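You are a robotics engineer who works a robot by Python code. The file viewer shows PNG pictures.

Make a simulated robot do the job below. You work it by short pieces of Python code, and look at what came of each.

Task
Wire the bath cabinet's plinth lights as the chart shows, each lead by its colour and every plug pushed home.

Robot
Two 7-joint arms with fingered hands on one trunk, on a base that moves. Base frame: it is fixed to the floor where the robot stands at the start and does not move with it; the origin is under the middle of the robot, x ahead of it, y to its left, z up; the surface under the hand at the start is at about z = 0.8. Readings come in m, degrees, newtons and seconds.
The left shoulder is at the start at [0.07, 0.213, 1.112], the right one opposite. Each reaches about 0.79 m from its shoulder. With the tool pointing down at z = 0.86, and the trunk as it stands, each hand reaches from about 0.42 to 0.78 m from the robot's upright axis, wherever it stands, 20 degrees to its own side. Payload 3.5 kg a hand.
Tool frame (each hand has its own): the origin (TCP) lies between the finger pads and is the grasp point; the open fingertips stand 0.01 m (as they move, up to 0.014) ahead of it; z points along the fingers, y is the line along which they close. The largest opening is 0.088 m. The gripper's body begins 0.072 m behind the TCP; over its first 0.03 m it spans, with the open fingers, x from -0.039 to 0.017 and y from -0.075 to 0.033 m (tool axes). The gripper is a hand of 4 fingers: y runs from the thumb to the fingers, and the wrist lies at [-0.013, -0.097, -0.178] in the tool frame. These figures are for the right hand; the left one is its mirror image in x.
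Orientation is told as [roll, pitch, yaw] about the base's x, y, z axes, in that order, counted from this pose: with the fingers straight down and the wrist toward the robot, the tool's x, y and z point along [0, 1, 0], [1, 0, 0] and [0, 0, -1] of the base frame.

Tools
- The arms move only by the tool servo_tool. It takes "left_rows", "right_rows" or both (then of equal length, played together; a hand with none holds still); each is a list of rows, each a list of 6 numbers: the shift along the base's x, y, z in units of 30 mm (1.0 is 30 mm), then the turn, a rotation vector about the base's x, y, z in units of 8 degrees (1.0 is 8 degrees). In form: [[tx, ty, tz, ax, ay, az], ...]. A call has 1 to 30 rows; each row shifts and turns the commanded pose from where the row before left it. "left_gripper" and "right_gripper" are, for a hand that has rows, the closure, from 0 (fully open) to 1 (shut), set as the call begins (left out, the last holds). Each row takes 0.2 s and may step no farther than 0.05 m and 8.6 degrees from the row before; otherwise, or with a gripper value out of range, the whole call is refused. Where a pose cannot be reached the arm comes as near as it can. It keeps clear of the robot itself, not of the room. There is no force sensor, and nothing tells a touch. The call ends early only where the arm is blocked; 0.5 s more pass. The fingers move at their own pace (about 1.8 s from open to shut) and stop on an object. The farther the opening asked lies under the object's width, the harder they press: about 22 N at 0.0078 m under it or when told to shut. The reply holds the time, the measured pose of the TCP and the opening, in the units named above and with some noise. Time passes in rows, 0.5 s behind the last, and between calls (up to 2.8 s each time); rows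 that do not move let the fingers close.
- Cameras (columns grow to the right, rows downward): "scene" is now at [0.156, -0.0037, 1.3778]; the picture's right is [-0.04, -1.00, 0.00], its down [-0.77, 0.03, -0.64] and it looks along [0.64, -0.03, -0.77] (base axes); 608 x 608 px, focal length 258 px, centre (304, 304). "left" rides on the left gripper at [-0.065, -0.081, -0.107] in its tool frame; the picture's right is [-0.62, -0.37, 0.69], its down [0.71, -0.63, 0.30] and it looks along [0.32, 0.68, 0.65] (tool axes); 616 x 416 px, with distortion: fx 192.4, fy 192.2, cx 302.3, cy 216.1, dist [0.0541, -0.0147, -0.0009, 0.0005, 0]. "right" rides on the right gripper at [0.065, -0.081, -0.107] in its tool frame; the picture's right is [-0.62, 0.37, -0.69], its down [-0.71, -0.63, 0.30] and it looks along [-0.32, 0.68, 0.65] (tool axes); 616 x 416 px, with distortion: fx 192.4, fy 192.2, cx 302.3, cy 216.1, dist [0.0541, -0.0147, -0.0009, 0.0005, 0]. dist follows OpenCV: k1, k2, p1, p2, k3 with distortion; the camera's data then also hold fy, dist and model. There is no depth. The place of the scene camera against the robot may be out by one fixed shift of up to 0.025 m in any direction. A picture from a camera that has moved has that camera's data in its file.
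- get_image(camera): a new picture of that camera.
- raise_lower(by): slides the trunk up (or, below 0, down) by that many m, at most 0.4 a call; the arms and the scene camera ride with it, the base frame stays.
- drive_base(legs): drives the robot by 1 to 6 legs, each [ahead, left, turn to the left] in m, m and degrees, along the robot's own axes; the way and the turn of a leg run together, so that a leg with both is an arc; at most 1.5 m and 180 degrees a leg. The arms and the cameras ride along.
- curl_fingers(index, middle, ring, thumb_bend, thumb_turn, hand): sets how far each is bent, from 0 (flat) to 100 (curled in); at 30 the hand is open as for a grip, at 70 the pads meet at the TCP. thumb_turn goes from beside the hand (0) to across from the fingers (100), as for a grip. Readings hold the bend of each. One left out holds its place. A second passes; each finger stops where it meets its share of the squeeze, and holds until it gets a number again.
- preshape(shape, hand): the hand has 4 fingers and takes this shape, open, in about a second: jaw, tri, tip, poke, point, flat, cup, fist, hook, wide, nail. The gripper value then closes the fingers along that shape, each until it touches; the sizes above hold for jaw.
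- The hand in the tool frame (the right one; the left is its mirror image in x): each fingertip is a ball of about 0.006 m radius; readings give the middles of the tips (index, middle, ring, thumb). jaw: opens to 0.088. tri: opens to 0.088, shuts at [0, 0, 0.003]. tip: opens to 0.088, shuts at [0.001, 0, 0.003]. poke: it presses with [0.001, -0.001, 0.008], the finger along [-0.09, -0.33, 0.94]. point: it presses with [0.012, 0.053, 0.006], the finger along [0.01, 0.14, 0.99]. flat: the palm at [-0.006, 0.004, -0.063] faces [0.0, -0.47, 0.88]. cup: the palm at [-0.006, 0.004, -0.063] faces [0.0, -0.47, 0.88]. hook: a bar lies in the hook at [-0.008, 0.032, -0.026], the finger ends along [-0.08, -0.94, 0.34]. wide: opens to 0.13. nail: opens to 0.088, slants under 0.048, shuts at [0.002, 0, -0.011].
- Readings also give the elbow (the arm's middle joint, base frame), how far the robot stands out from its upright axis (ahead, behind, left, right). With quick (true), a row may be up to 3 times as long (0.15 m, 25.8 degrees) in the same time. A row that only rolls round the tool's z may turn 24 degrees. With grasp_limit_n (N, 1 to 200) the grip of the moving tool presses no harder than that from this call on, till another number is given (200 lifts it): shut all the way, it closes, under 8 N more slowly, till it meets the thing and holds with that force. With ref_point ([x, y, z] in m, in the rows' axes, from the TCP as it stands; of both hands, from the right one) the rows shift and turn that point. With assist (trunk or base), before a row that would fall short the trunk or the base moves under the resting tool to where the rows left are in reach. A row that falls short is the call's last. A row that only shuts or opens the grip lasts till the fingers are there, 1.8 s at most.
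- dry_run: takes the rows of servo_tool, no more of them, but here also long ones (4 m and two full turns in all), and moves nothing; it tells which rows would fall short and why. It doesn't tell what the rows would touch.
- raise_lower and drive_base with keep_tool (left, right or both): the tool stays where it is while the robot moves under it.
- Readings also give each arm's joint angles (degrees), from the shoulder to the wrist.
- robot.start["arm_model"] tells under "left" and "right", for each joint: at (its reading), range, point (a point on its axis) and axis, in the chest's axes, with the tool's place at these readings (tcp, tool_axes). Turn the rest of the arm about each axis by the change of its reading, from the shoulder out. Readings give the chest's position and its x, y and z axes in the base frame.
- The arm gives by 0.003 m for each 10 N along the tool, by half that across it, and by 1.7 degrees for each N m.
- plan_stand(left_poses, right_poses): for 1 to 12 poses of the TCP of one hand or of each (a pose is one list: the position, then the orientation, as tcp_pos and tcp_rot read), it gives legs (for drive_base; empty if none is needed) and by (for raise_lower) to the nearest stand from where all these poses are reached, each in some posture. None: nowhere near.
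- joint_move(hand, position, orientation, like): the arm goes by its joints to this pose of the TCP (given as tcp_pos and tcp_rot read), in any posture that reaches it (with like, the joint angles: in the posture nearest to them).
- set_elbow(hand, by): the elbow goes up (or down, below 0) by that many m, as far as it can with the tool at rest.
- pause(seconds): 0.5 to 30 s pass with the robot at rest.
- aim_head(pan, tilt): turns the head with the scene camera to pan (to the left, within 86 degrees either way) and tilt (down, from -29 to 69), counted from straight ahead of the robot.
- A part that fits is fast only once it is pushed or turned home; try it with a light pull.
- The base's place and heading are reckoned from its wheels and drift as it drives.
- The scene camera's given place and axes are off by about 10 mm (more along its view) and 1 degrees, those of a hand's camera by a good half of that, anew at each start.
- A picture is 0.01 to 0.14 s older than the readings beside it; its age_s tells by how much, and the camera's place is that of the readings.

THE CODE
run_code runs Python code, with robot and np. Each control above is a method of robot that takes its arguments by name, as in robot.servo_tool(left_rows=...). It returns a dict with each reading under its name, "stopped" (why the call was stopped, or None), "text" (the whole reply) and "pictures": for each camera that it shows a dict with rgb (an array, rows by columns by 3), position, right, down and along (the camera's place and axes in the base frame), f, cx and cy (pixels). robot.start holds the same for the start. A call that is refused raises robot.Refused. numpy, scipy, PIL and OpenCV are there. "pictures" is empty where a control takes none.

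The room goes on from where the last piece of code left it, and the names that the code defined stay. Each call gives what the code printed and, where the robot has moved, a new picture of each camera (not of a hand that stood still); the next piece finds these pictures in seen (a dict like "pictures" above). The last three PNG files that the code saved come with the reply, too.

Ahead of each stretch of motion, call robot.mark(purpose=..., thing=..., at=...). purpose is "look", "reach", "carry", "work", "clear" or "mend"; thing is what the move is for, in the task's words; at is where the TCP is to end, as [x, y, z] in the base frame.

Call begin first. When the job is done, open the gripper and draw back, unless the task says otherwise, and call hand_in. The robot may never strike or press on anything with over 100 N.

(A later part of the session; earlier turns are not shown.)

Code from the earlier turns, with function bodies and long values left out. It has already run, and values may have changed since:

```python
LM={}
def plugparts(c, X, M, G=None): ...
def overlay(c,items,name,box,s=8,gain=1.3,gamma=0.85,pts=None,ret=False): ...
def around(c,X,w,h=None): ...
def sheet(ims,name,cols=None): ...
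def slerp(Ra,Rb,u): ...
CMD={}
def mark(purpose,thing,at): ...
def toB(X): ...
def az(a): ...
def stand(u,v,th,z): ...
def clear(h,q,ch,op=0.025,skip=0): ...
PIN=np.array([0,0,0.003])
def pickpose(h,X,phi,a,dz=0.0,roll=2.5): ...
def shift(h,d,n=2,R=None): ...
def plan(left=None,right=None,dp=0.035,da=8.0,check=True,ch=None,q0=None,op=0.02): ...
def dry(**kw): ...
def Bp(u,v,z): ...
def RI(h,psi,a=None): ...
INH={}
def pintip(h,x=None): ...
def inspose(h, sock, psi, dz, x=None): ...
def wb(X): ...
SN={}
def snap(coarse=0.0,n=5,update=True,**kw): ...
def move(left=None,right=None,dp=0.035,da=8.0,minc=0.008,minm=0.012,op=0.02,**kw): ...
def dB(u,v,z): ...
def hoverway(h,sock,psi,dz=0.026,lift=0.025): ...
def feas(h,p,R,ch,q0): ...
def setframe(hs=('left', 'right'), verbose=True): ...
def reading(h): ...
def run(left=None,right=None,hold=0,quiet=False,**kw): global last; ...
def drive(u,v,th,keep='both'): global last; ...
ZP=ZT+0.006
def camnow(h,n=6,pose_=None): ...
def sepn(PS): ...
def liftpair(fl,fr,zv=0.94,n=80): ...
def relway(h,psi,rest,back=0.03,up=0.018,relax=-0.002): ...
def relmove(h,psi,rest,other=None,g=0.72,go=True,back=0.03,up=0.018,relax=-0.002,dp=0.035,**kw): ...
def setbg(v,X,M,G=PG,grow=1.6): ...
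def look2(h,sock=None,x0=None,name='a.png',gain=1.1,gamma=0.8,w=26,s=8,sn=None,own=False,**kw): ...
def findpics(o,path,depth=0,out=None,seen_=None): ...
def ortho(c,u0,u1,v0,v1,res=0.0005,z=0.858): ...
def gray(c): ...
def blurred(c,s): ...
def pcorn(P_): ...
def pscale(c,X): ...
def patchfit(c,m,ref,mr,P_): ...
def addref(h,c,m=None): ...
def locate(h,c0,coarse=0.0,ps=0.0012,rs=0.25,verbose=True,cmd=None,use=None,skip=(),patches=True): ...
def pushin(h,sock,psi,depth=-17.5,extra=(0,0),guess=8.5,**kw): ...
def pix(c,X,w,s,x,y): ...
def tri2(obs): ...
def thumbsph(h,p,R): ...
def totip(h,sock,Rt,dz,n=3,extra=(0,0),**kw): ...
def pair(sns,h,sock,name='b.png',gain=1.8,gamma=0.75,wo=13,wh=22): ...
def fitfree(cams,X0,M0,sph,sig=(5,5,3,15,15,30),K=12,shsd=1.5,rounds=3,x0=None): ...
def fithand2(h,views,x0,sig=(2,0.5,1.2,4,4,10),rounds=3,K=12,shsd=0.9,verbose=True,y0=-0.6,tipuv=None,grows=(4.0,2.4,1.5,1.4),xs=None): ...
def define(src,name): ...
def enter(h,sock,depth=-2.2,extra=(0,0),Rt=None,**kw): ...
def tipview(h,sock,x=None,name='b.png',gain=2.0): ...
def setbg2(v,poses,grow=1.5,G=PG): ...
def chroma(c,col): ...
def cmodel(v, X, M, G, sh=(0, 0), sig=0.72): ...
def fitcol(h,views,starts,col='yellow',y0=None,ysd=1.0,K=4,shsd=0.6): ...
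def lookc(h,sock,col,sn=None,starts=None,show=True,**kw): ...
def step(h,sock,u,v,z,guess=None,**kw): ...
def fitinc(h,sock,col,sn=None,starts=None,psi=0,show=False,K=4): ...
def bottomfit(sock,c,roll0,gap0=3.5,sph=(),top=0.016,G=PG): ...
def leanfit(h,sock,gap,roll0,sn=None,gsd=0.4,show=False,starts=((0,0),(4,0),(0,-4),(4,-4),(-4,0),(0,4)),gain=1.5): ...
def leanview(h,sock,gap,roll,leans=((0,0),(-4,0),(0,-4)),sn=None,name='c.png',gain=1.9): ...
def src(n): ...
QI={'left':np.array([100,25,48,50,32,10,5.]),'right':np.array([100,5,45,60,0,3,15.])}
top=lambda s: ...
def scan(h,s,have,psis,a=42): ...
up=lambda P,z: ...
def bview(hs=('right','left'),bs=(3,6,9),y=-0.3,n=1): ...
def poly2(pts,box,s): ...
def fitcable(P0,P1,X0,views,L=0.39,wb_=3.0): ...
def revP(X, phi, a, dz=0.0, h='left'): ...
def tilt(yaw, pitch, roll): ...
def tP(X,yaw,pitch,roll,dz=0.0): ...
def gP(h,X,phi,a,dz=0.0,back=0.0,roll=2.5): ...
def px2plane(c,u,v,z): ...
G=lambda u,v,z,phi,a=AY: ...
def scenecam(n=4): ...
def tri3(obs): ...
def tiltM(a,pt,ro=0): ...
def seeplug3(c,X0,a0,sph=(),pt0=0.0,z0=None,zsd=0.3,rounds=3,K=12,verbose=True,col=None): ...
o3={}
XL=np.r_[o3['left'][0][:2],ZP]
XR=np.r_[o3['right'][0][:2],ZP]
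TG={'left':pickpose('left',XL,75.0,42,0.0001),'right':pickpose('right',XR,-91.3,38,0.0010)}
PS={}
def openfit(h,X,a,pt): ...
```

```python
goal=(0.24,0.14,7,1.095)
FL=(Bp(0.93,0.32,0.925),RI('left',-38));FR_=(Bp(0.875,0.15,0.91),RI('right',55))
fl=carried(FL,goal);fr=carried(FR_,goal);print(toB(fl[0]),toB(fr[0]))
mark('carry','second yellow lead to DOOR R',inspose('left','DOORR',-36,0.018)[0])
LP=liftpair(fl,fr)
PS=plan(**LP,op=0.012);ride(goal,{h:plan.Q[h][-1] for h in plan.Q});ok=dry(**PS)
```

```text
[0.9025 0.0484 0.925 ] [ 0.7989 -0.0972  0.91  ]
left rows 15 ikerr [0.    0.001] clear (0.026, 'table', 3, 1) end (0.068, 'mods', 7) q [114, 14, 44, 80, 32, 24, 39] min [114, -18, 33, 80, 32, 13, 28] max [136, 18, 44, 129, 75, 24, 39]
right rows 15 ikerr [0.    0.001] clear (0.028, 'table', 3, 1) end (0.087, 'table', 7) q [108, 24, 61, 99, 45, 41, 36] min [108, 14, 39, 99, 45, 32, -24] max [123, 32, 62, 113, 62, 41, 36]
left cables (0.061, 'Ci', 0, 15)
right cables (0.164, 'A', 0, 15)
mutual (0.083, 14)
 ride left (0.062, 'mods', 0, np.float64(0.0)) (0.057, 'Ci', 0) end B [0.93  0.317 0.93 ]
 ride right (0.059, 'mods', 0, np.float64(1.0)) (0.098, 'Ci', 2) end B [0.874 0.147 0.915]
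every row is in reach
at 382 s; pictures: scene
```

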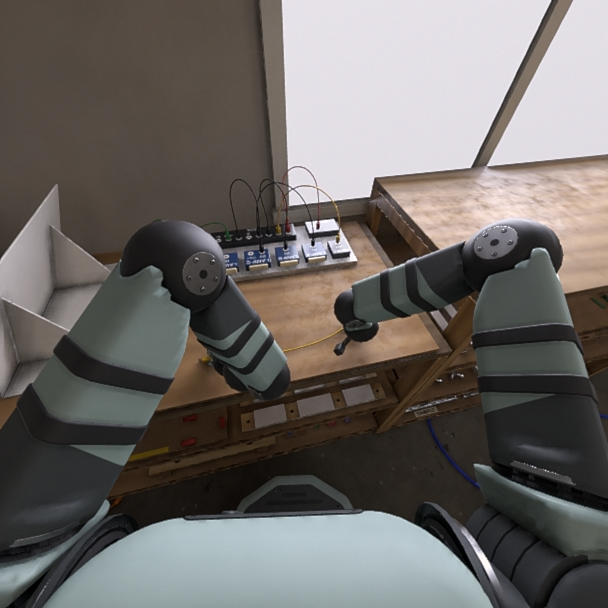

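```python
r=run(**PS)
if not r['stopped']:
    drive(*goal[:3],keep=None)
    sn=snap(0.014,n=6,ps=0.006,rs=0.8);setframe()
    x,xe=lookm('left','DOORR',gain=1.3,y0=0.0)
```

```text
left cmd B [0.9025 0.0484 0.925 ] read-cmd [-1.5  0.9 -1.2] rot [-0.   0.   0.1] tips [[-1.2, 8.9, 3.0], [0.5, -9.9, 2.5]] q [116, 12, 42, 81, 32, 24, 42]
right cmd B [ 0.7989 -0.0972  0.91  ] read-cmd [-0.5 -0.9  1.4] rot [-0.1  0.1 -0.2] tips [[1.5, 9.8, 2.9], [0.0, -9.0, 3.0]] q [108, 25, 61, 100, 46, 41, 37]
t 386.3
drive [0.048 0.057] 17.5 t 387.9 stopped None [0.237 0.147 6.686 1.093]
  left moved [ 55.5 267.4  -1.1] [-0.1 -0.1 17.7] q [115.6, 12.3, 41.7, 81.2, 31.8, 24.3, 42.1]
  right moved [101.5 237.5   1.7] [-0.1  0.2 17.4] q [108.6, 24.7, 61.4, 100.0, 46.0, 41.3, 37.1]
left loc d [-0.3  3.6 -0.6] [0.02 0.14 0.21] sd [0.53 0.3  0.58] DOORR E D R dt rt en+1 doorrn-1 rms 0.09
right loc d [-0.5  4.8  0.3] [-0.04  0.19  0.05] sd [0.26 0.32 0.56] DOORR E R h3 doorrt et dt rt dn+1 en-1 en+1 doorrn-1 doorrn+1 drivern+1 rms 0.38
frame yaw -0.72 off at hands [[1.6, -10.0, 1.3], [0.1, -10.4, 0.4]] base [0.237 0.149 6.816 1.093]
edge fit [ 6.5 -0.9  2.7 41.8 -3.1 -1. ] [19.  -2.4 23.7] y0 0.0
  cost 2898 edge 194 [ 7.1  0.4  2.4 42.7 -1.7  3.5] tip [19.4 -0.5 24.2]
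  cost 2933 edge 197 [ 7.1  0.4  2.5 42.8 -1.7  4.3] tip [19.3 -0.5 24.3]
  cost 2956 edge 198 [ 7.1  0.3  2.5 42.8 -2.   4.6] tip [19.2 -0.7 24.2]
  cost 2974 edge 197 [ 7.2  0.4  2.6 43.  -1.6  4.9] tip [19.2 -0.4 24.5]
edge tip-socket (u,v,z) mm [-51.83  -1.1   35.28] lean deg [-2.1 -2.4]
fit tip-socket (u,v,z) mm [-50.53   0.37  34.65] lean deg [-0.5 -1.7]
at 388 s; pictures: scene, right, left, a.png
```

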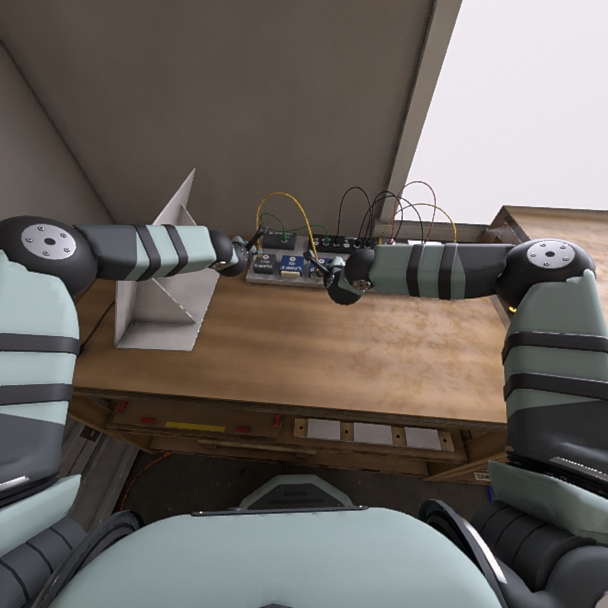

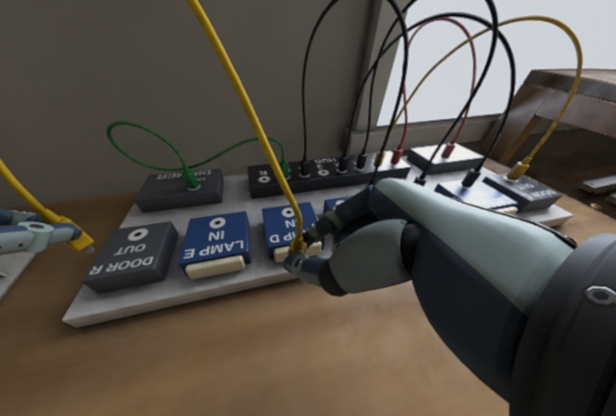

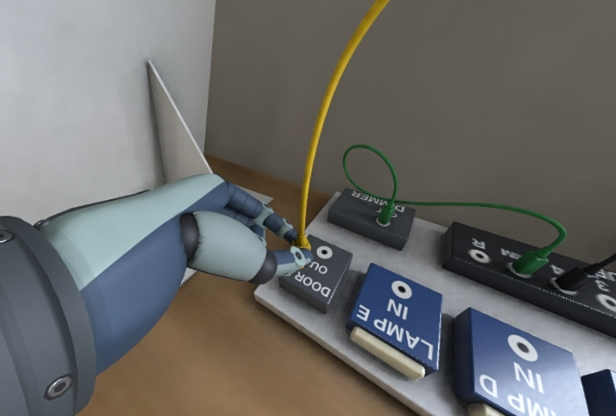

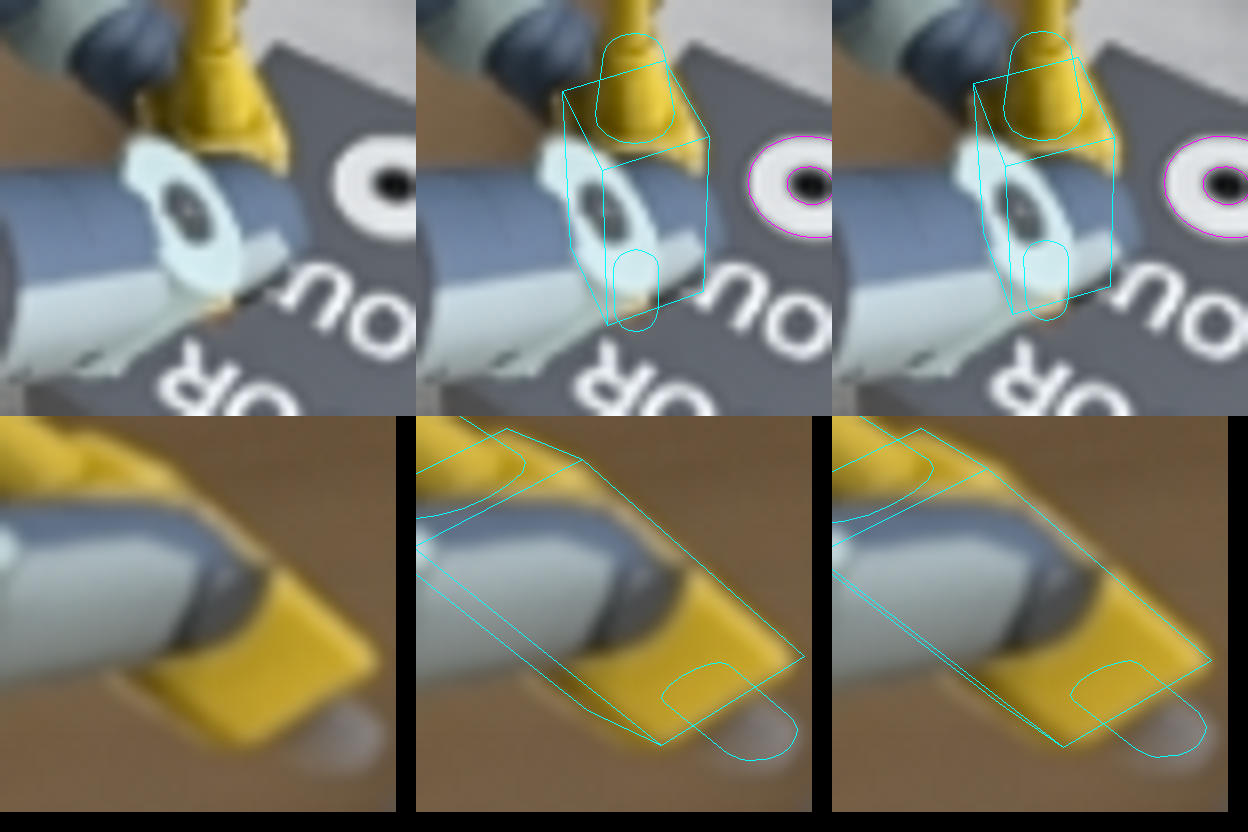

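```python
INH['left']=np.array([7.1,0.3,2.3,42.5,-1.8,2.5])
W=hoverway('left','DOORR',-36,dz=0.016,lift=0.014)
obs=(Bp(0.885,0.18,0.897),RI('right',62))
if move(left=W,right=[obs],op=0.012,dp=0.02):
    s0=snap(0.004,n=8,ps=0.003)
    x,xe=lookm('left','DOORR',gain=1.3,y0=0.0)
    tipview('left','DOORR',x,gain=1.3)
```

```text
left rows 4 ikerr [0.    0.001] clear (0.038, 'mods', 7, 4) end (0.038, 'mods', 7) q [106, 4, 40, 58, 30, 17, 38] min [106, 4, 40, 58, 30, 17, 38] max [115, 12, 42, 79, 31, 23, 42]
right rows 4 ikerr [0.    0.001] clear (0.052, 'mods', 2, 4) end (0.052, 'mods', 2) q [106, 23, 58, 93, 33, 36, 25] min [106, 23, 58, 93, 33, 36, 25] max [108, 24, 62, 99, 46, 41, 37]
left cables (0.09, 'g', 0, 4)
right cables (0.121, 'Ci', 4, 1)
mutual (0.069, 4)
every row is in reach
left cmd B [0.9779 0.3222 0.9046] read-cmd [0.6 0.2 1.4] rot [-0.3 -0.1 -0.3] tips [[-1.2, 8.9, 3.0], [-0.2, -9.8, 1.4]] q [107, 4, 40, 61, 30, 18, 38]
right cmd B [0.885 0.18  0.897] read-cmd [ 1.   0.1 -0.1] rot [-0.1 -0.1 -0.2] tips [[1.5, 9.8, 2.9], [0.0, -9.0, 3.0]] q [107, 23, 58, 95, 33, 37, 25]
t 389.4
left loc d [ 0.  -1.4  2. ] [ 0.01  0.01 -0.03] sd [0.31 0.24 0.42] DOORR E doorrt et en+1 doorrn-1 doorrn+1 rms 0.16
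right loc d [-0.7 -0.9  0.3] [-0.05 -0.02 -0.15] sd [0.18 0.22 0.31] DOORR E D h3 doorrt et h3t en-1 en+1 doorrn-1 doorrn+1 dimmern-1 dimmern+1 hubn-1 rms 0.13
edge fit [ 6.7 -0.3  2.7 40.7 -4.4 -0. ] [19.6 -2.5 23.4] y0 0.0
  cost 1571 edge 194 [ 7.1  0.2  2.5 42.7 -2.6  2.7] tip [19.3 -1.  24.2]
  cost 1574 edge 194 [ 7.1  0.3  2.5 42.7 -2.5  2.8] tip [19.3 -1.  24.2]
  cost 1583 edge 196 [ 7.2  0.4  2.6 42.9 -2.2  3. ] tip [19.2 -0.7 24.5]
  cost 1596 edge 201 [ 7.2  0.3  2.7 42.9 -2.2  3.1] tip [19.2 -0.8 24.5]
edge tip-socket (u,v,z) mm [-1.5  -2.71 18.34] lean deg [-3.  -1.1]
fit tip-socket (u,v,z) mm [ 0.   -1.96 18.07] lean deg [-0.3 -0.7]
at 390 s; pictures: scene, right, left, a.png, b.png
```

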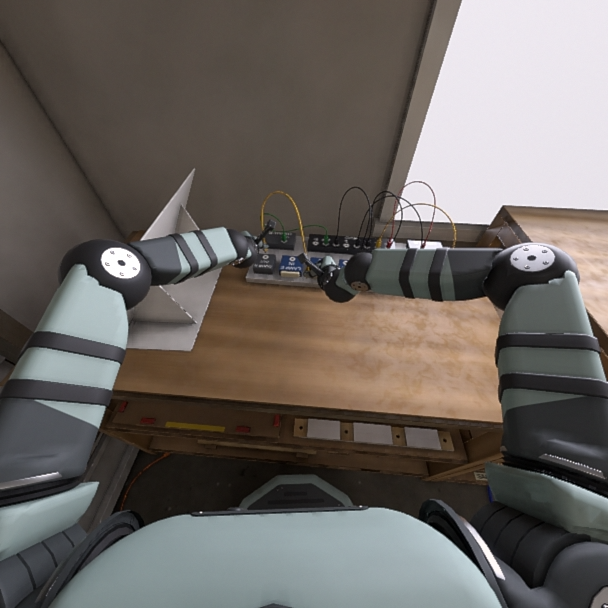

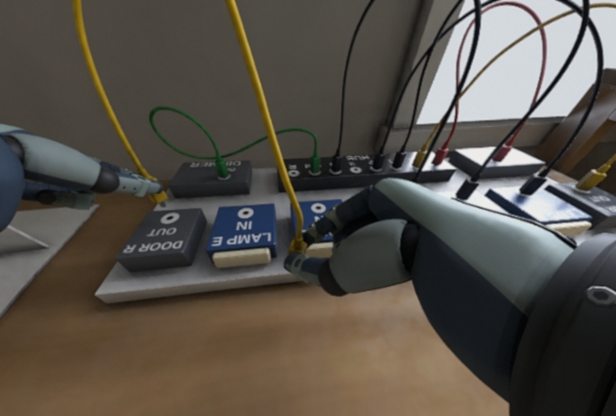

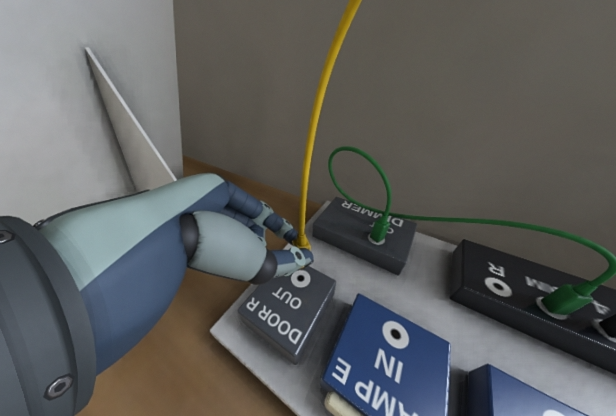

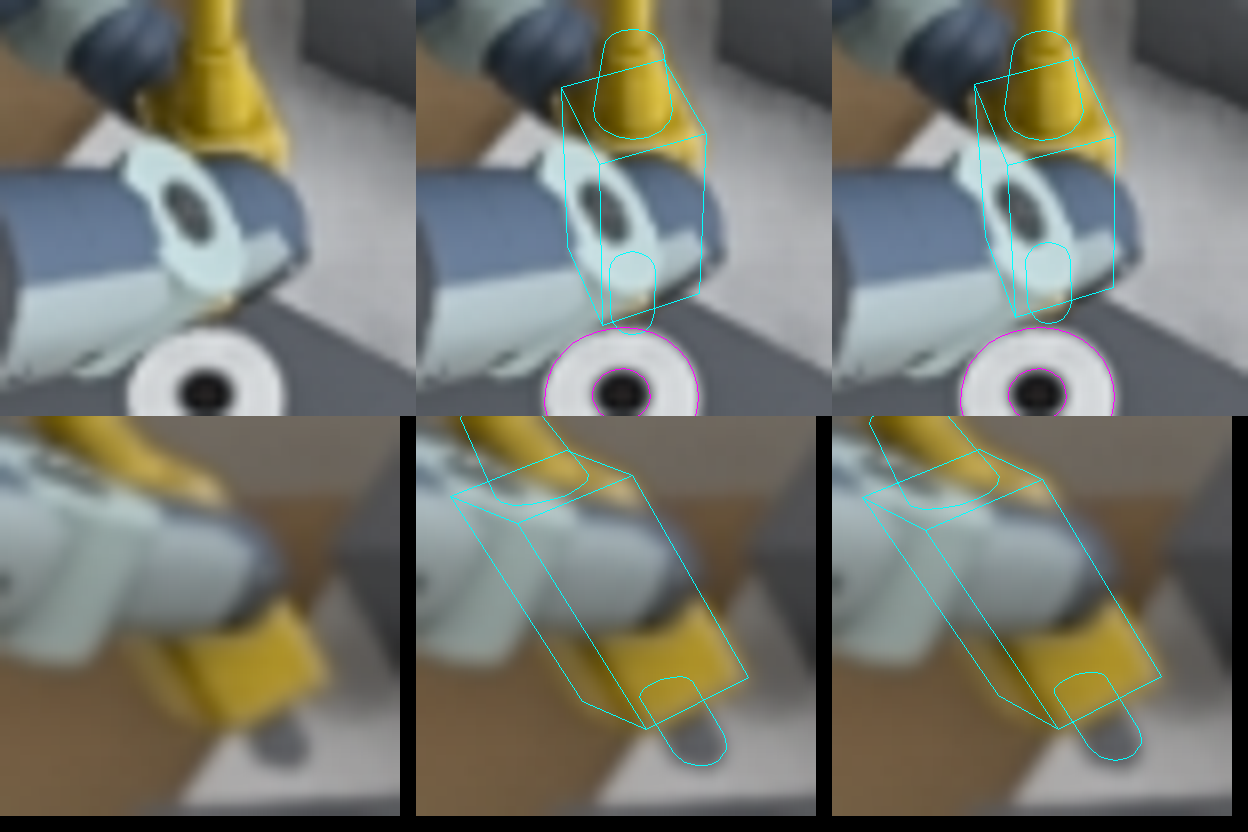

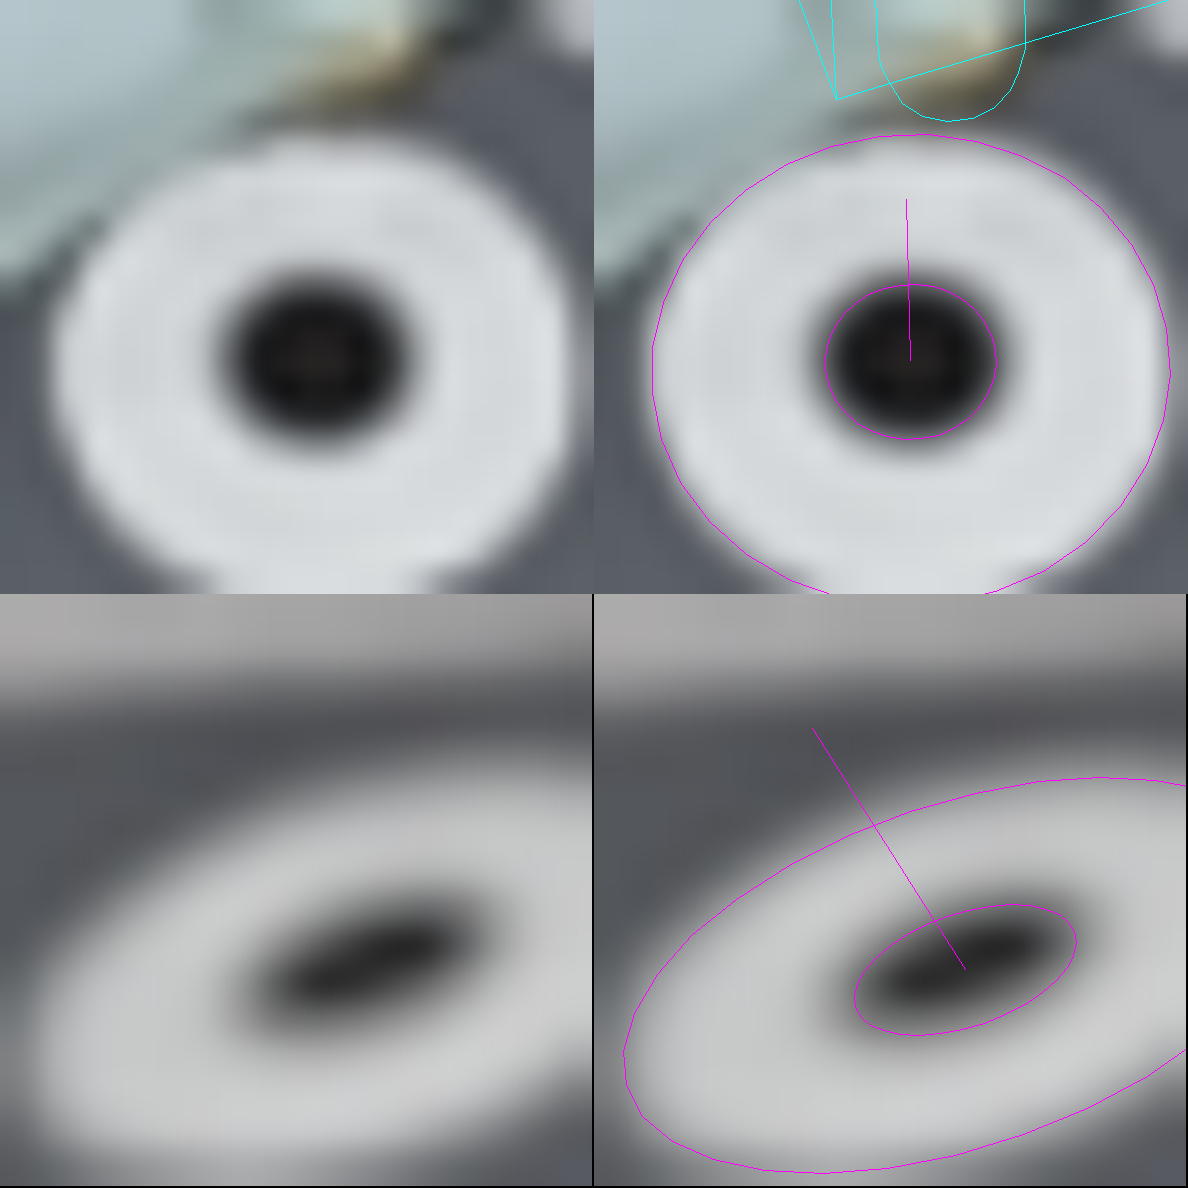

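```python
addref('left',SN['left']['c'],SN['left']['m'])
INH['left']=np.array([7.1,0.25,2.5,42.7,-2.4,2.8])
Rt=inspose('left','DOORR',-36,0)[1]
totip('left','DOORR',Rt,0.0045,extra=(0,-0.8),only='left')
s1=snap(0.003,n=8,ps=0.003)
x,xe=lookm('left','DOORR',gain=1.3,y0=0.0)
tipview('left','DOORR',x,gain=1.3)
```

```text
left cmd B [0.9777 0.3216 0.8931] read-cmd [ 1.2  0.6 -1.3] rot [-0.1 -0.1 -0.2] tips [[-1.2, 8.9, 3.0], [-0.2, -9.8, 1.4]] q [105, 4, 40, 60, 29, 19, 38]
right cmd B [0.8843 0.1791 0.8973] read-cmd [ 1.8  0.7 -0.3] rot [ 0. -0.  0.] tips [[1.5, 9.8, 2.9], [0.0, -9.0, 3.0]] q [107, 23, 58, 95, 33, 37, 26]
t 391.4
left loc d [ 0.4 -0.7 -0.7] [-0.02 -0.06 -0.11] sd [0.22 0.17 0.43] E doorrt et rt en+1 doorrn-1 doorrn+1 dimmern+1 dimmerm rms 0.08
right loc d [ 0.3 -0.  -0.2] [-0.01 -0.03 -0.07] sd [0.21 0.21 0.33] E D h3 doorrt et h3t en-1 en+1 doorrn-1 doorrn+1 dimmern-1 dimmern+1 hubn-1 rms 0.1
edge fit [ 6.6 -0.2  2.5 39.7 -6.  -0. ] [19.9 -3.2 22.7] y0 0.0
  cost 1391 edge 197 [ 7.   0.2  2.5 42.5 -2.7  5. ] tip [19.3 -1.2 24. ]
  cost 1399 edge 196 [ 7.1  0.2  2.5 42.5 -2.6  5.1] tip [19.4 -1.1 24.1]
  cost 1412 edge 196 [ 7.1  0.2  2.5 42.5 -2.6  5.3] tip [19.4 -1.1 24.1]
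  cost 1452 edge 196 [ 7.   0.2  2.6 42.9 -2.3  5.2] tip [19.1 -0.9 24.2]
edge tip-socket (u,v,z) mm [-2.11 -2.46  4.28] lean deg [-4.5 -1.2]
fit tip-socket (u,v,z) mm [ 0.18 -1.63  3.93] lean deg [-0.3 -0.1]
at 391 s; pictures: scene, left, a.png, b.png
```

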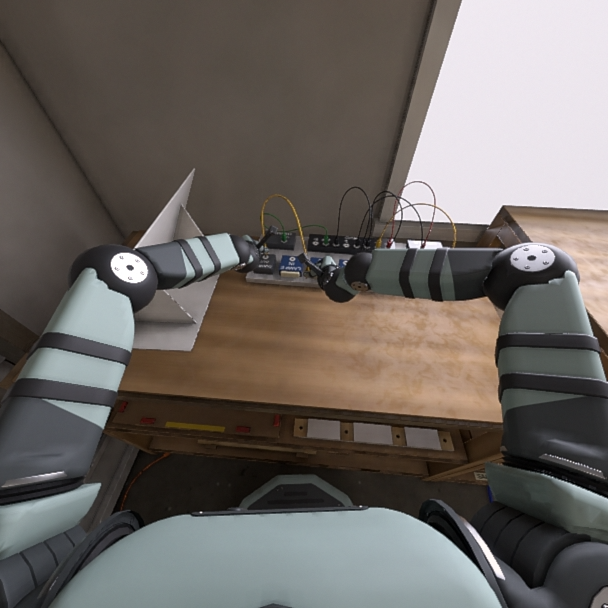

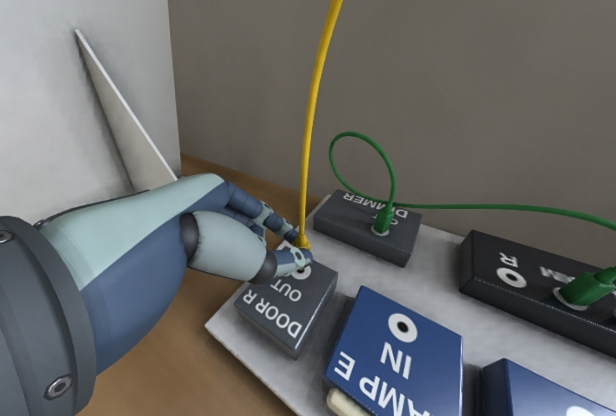

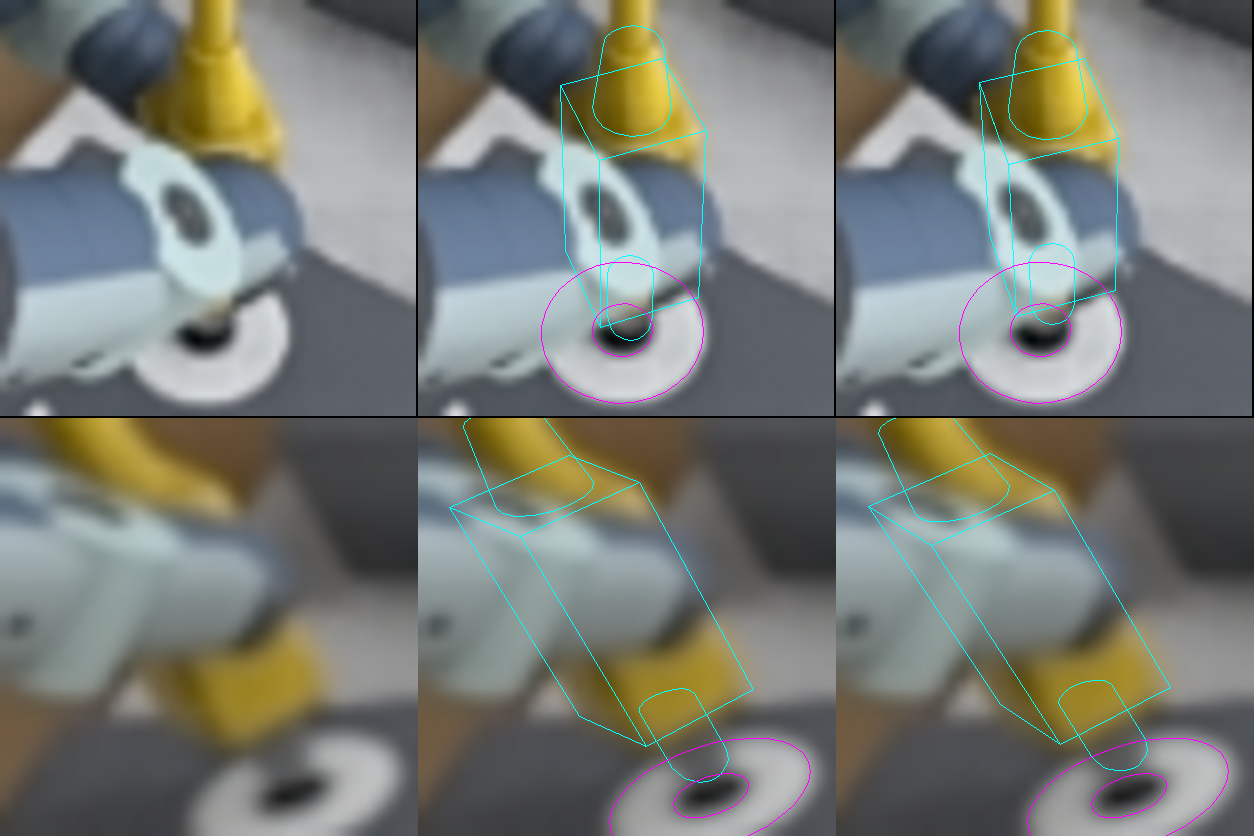

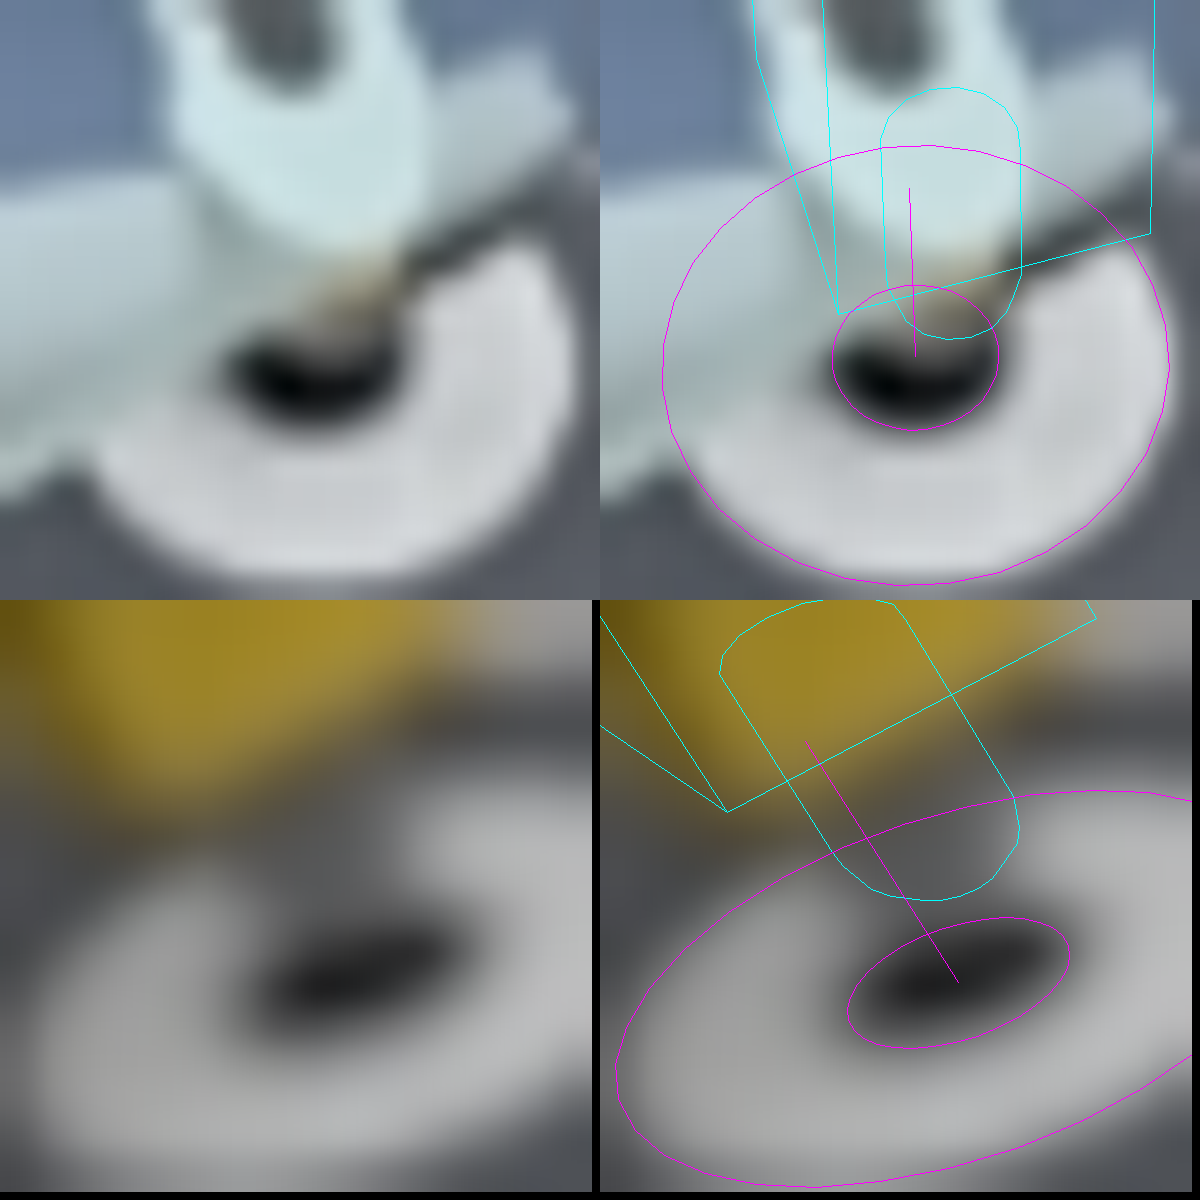

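```python
INH['left']=np.array([7.2,0.2,2.3,42.6,-3.2,4.0]);print((wb(CMD['left'][0]+CMD['left'][1]@pintip('left')[0])-wb(LM['DOORR']))*1000)
mark('work','yellow plug into DOOR R',LM['DOORR']+[0,0,0.021])
s2=enter('left','DOORR',-3.3,extra=(-0.1,-0.4),only='left')
pair([s1,s2],'left','DOORR',gain=1.4)
```

```text
[-0.0559 -1.7502  3.721 ]
t 392.3
from tip [-0.1 -1.8  3.7] cmd tcp [-3.9  2.1 27.4] true [-5.4  2.2 29.5] lag [-1.5  0.1  2.1] tip if rigid [-1.5 -0.2 -1.2] marks ['E', 'R', 'doorrt', 'et', 'rt', 'en+1', 'doorrn-1', 'doorrn+1', 'dimmerm', 'dimmerc'] [[-1.2, 8.9, 3.0], [0.5, -10.0, 1.2]] t 392.3
at 393 s; pictures: scene, left, b.png
```

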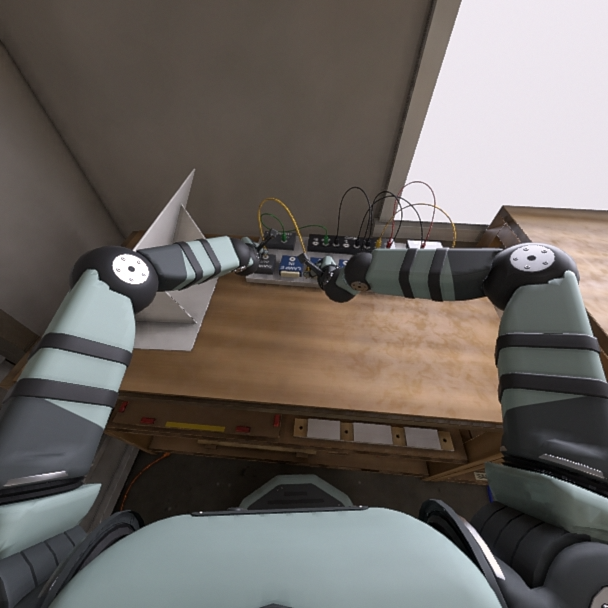

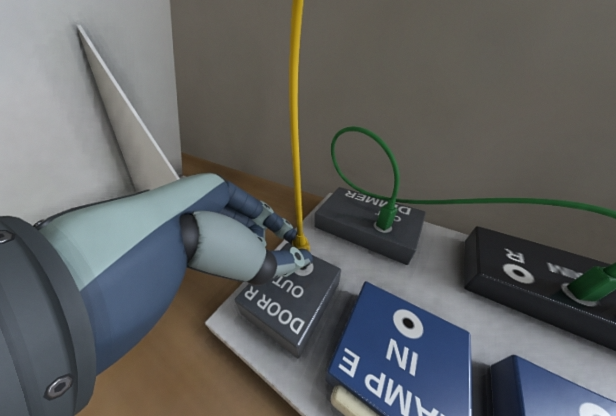

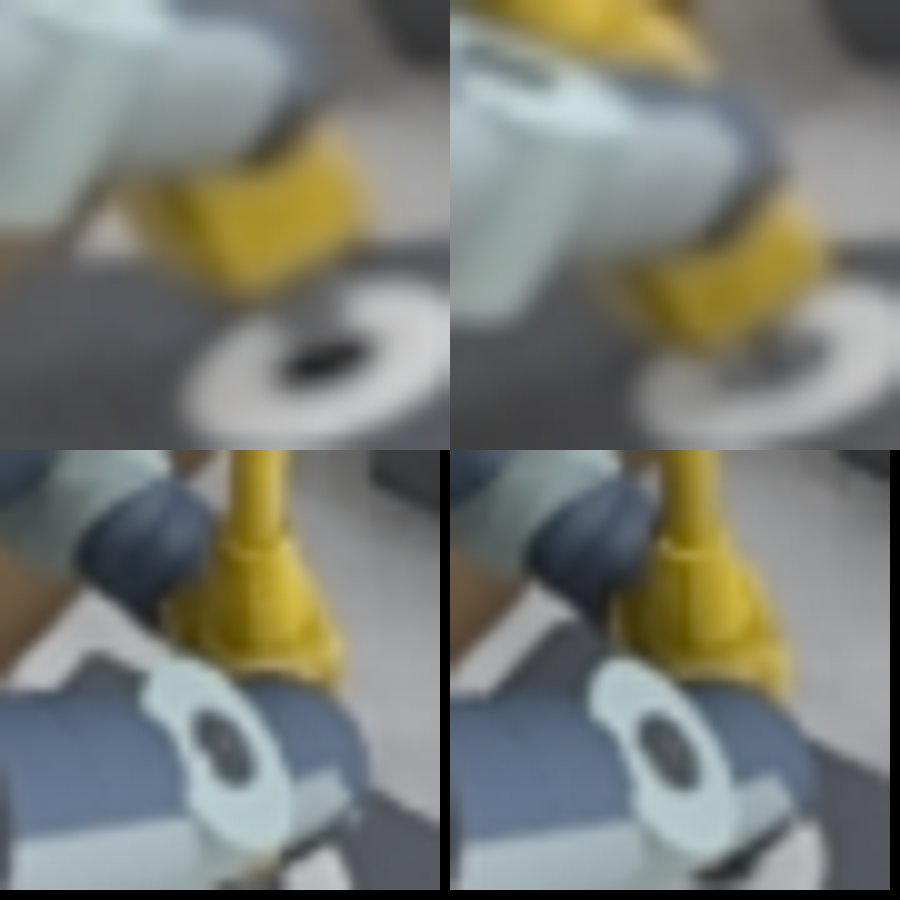

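```python
s3=step('left','DOORR',0.9,-0.8,-3.8,only='left',left_gripper=1,grasp_limit_n=16)
pair([s1,s2,s3],'left','DOORR',gain=1.4)
leanview('left','DOORR',5.5,54-3,leans=((0,0),(-4,0),(0,4)),gain=1.3)
```

```text
t 393.5
cmd tcp [-3.   1.3 23.6] true [-4.6  2.6 27. ] lag [-1.6  1.3  3.4] 11 marks [[-1.9, 8.7, 3.0], [-1.3, -9.5, 1.5]] t 393.5
at 394 s; pictures: scene, b.png, c.png
```

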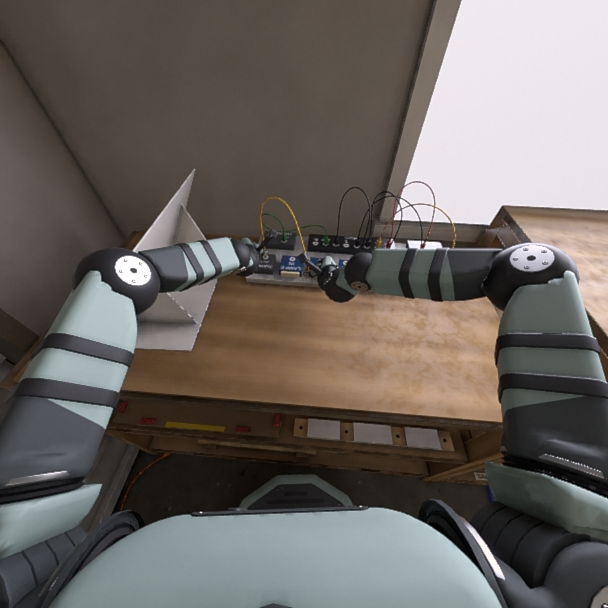

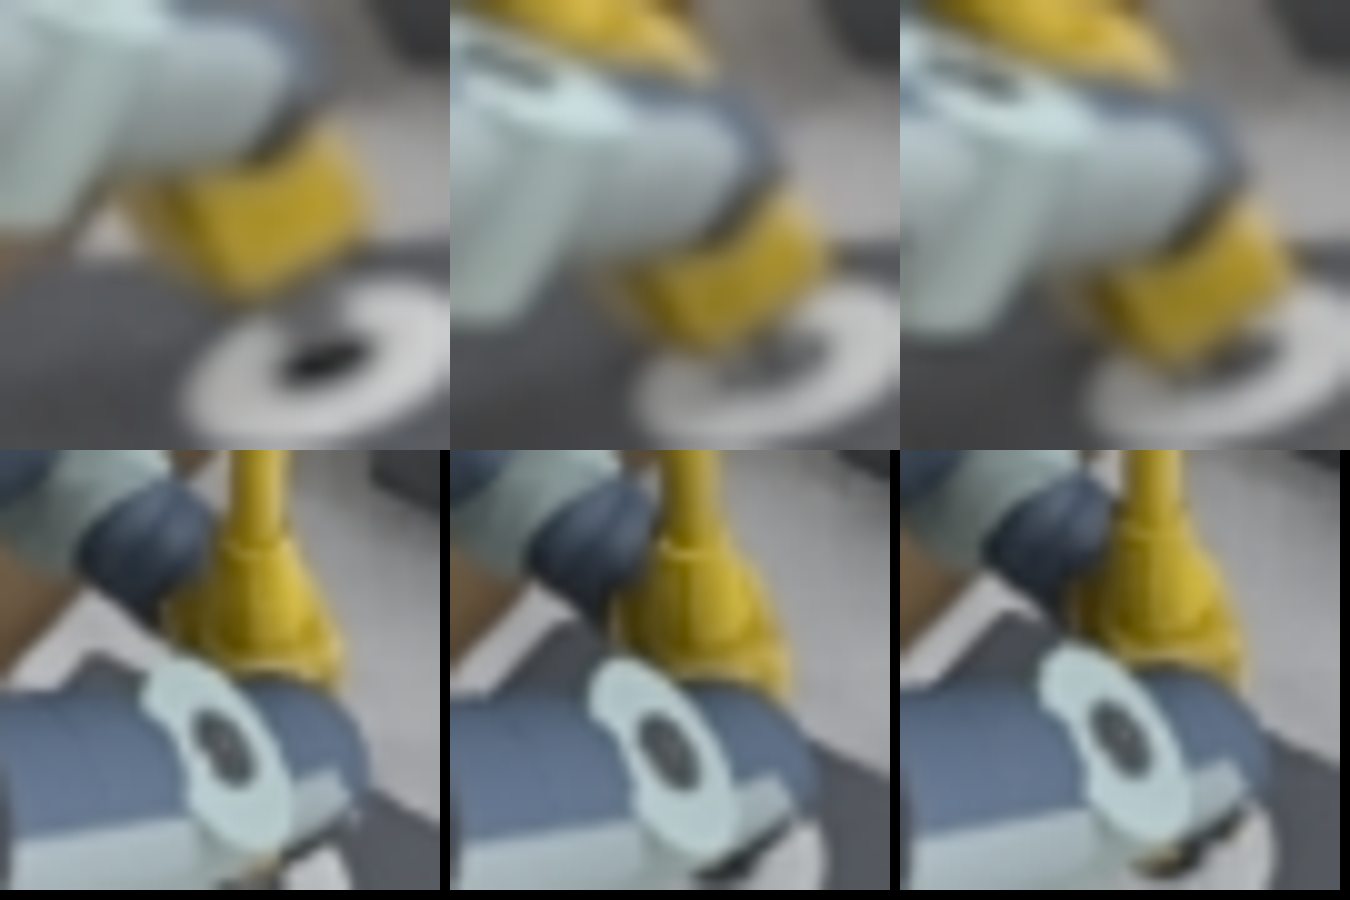

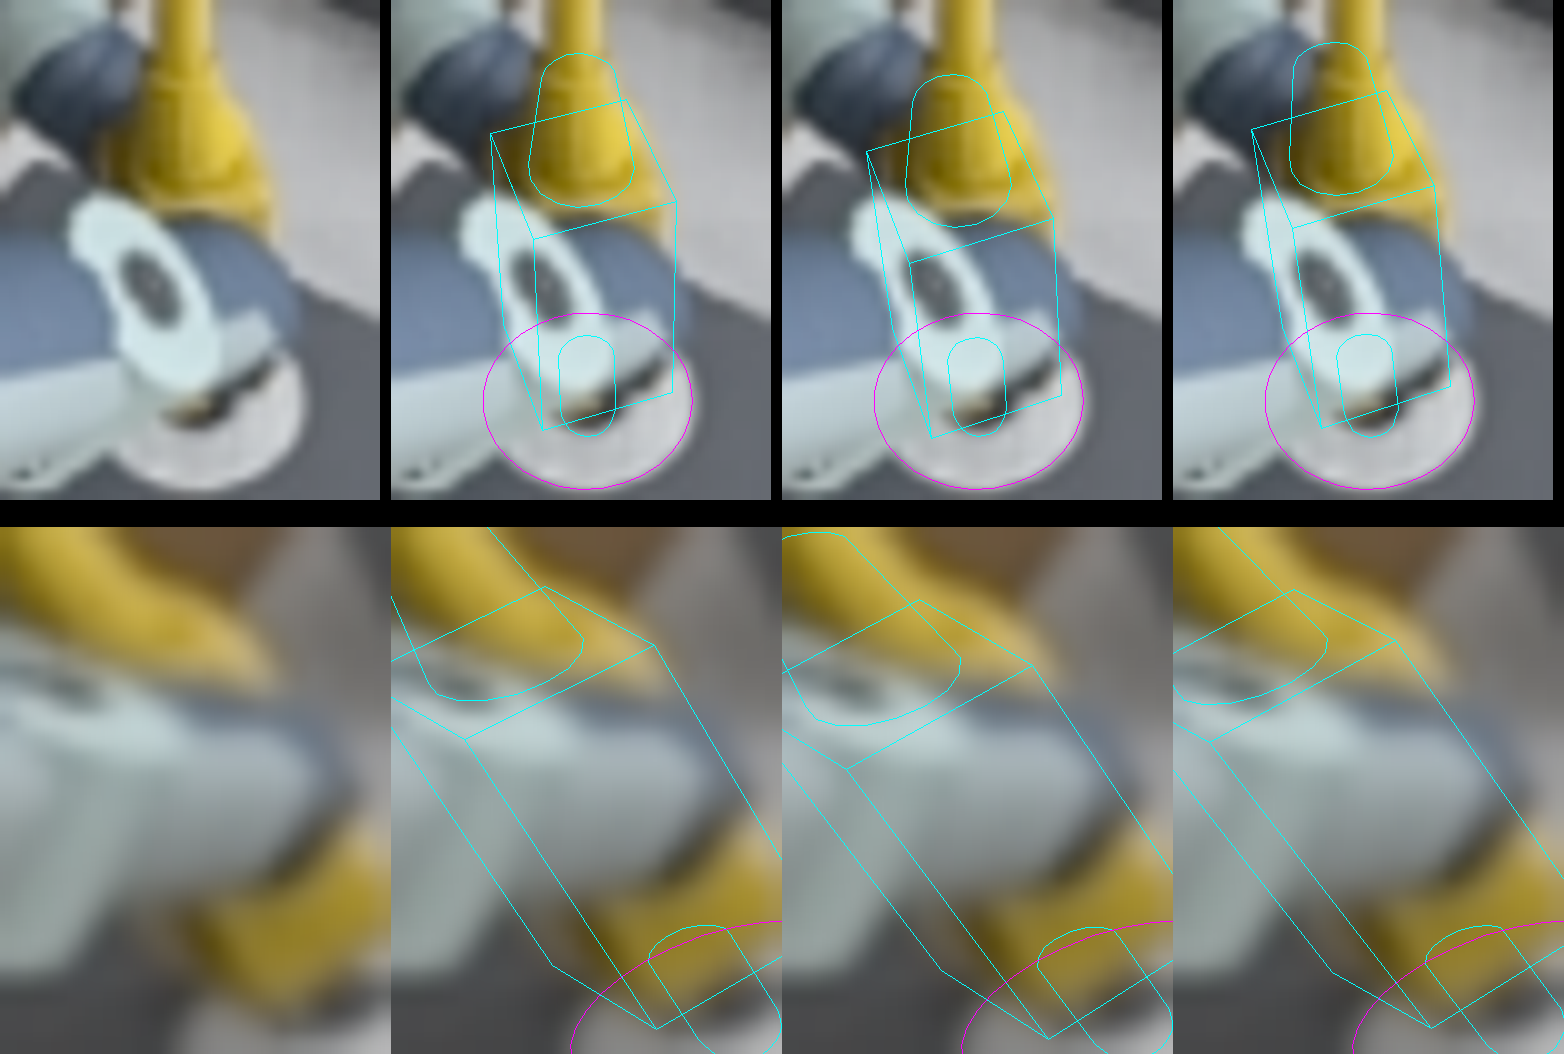

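```python
s4=stroke('left','DOORR',-0.5,-1.4,-13.0)
pair([s2,s3,s4],'left','DOORR',gain=1.4)
leanview('left','DOORR',1.0,54-3,leans=((0,0),(4,0),(0,4)),gain=1.3)
```

```text
t 394.8
cmd tcp [-3.5 -0.1 10.6] true [-4.2  2.1 20. ] lag [-0.7  2.2  9.4] 9 marks [[-1.3, 8.4, 3.2], [-2.1, -9.3, 2.1]] t 394.8
at 395 s; pictures: scene, left, b.png, c.png
```

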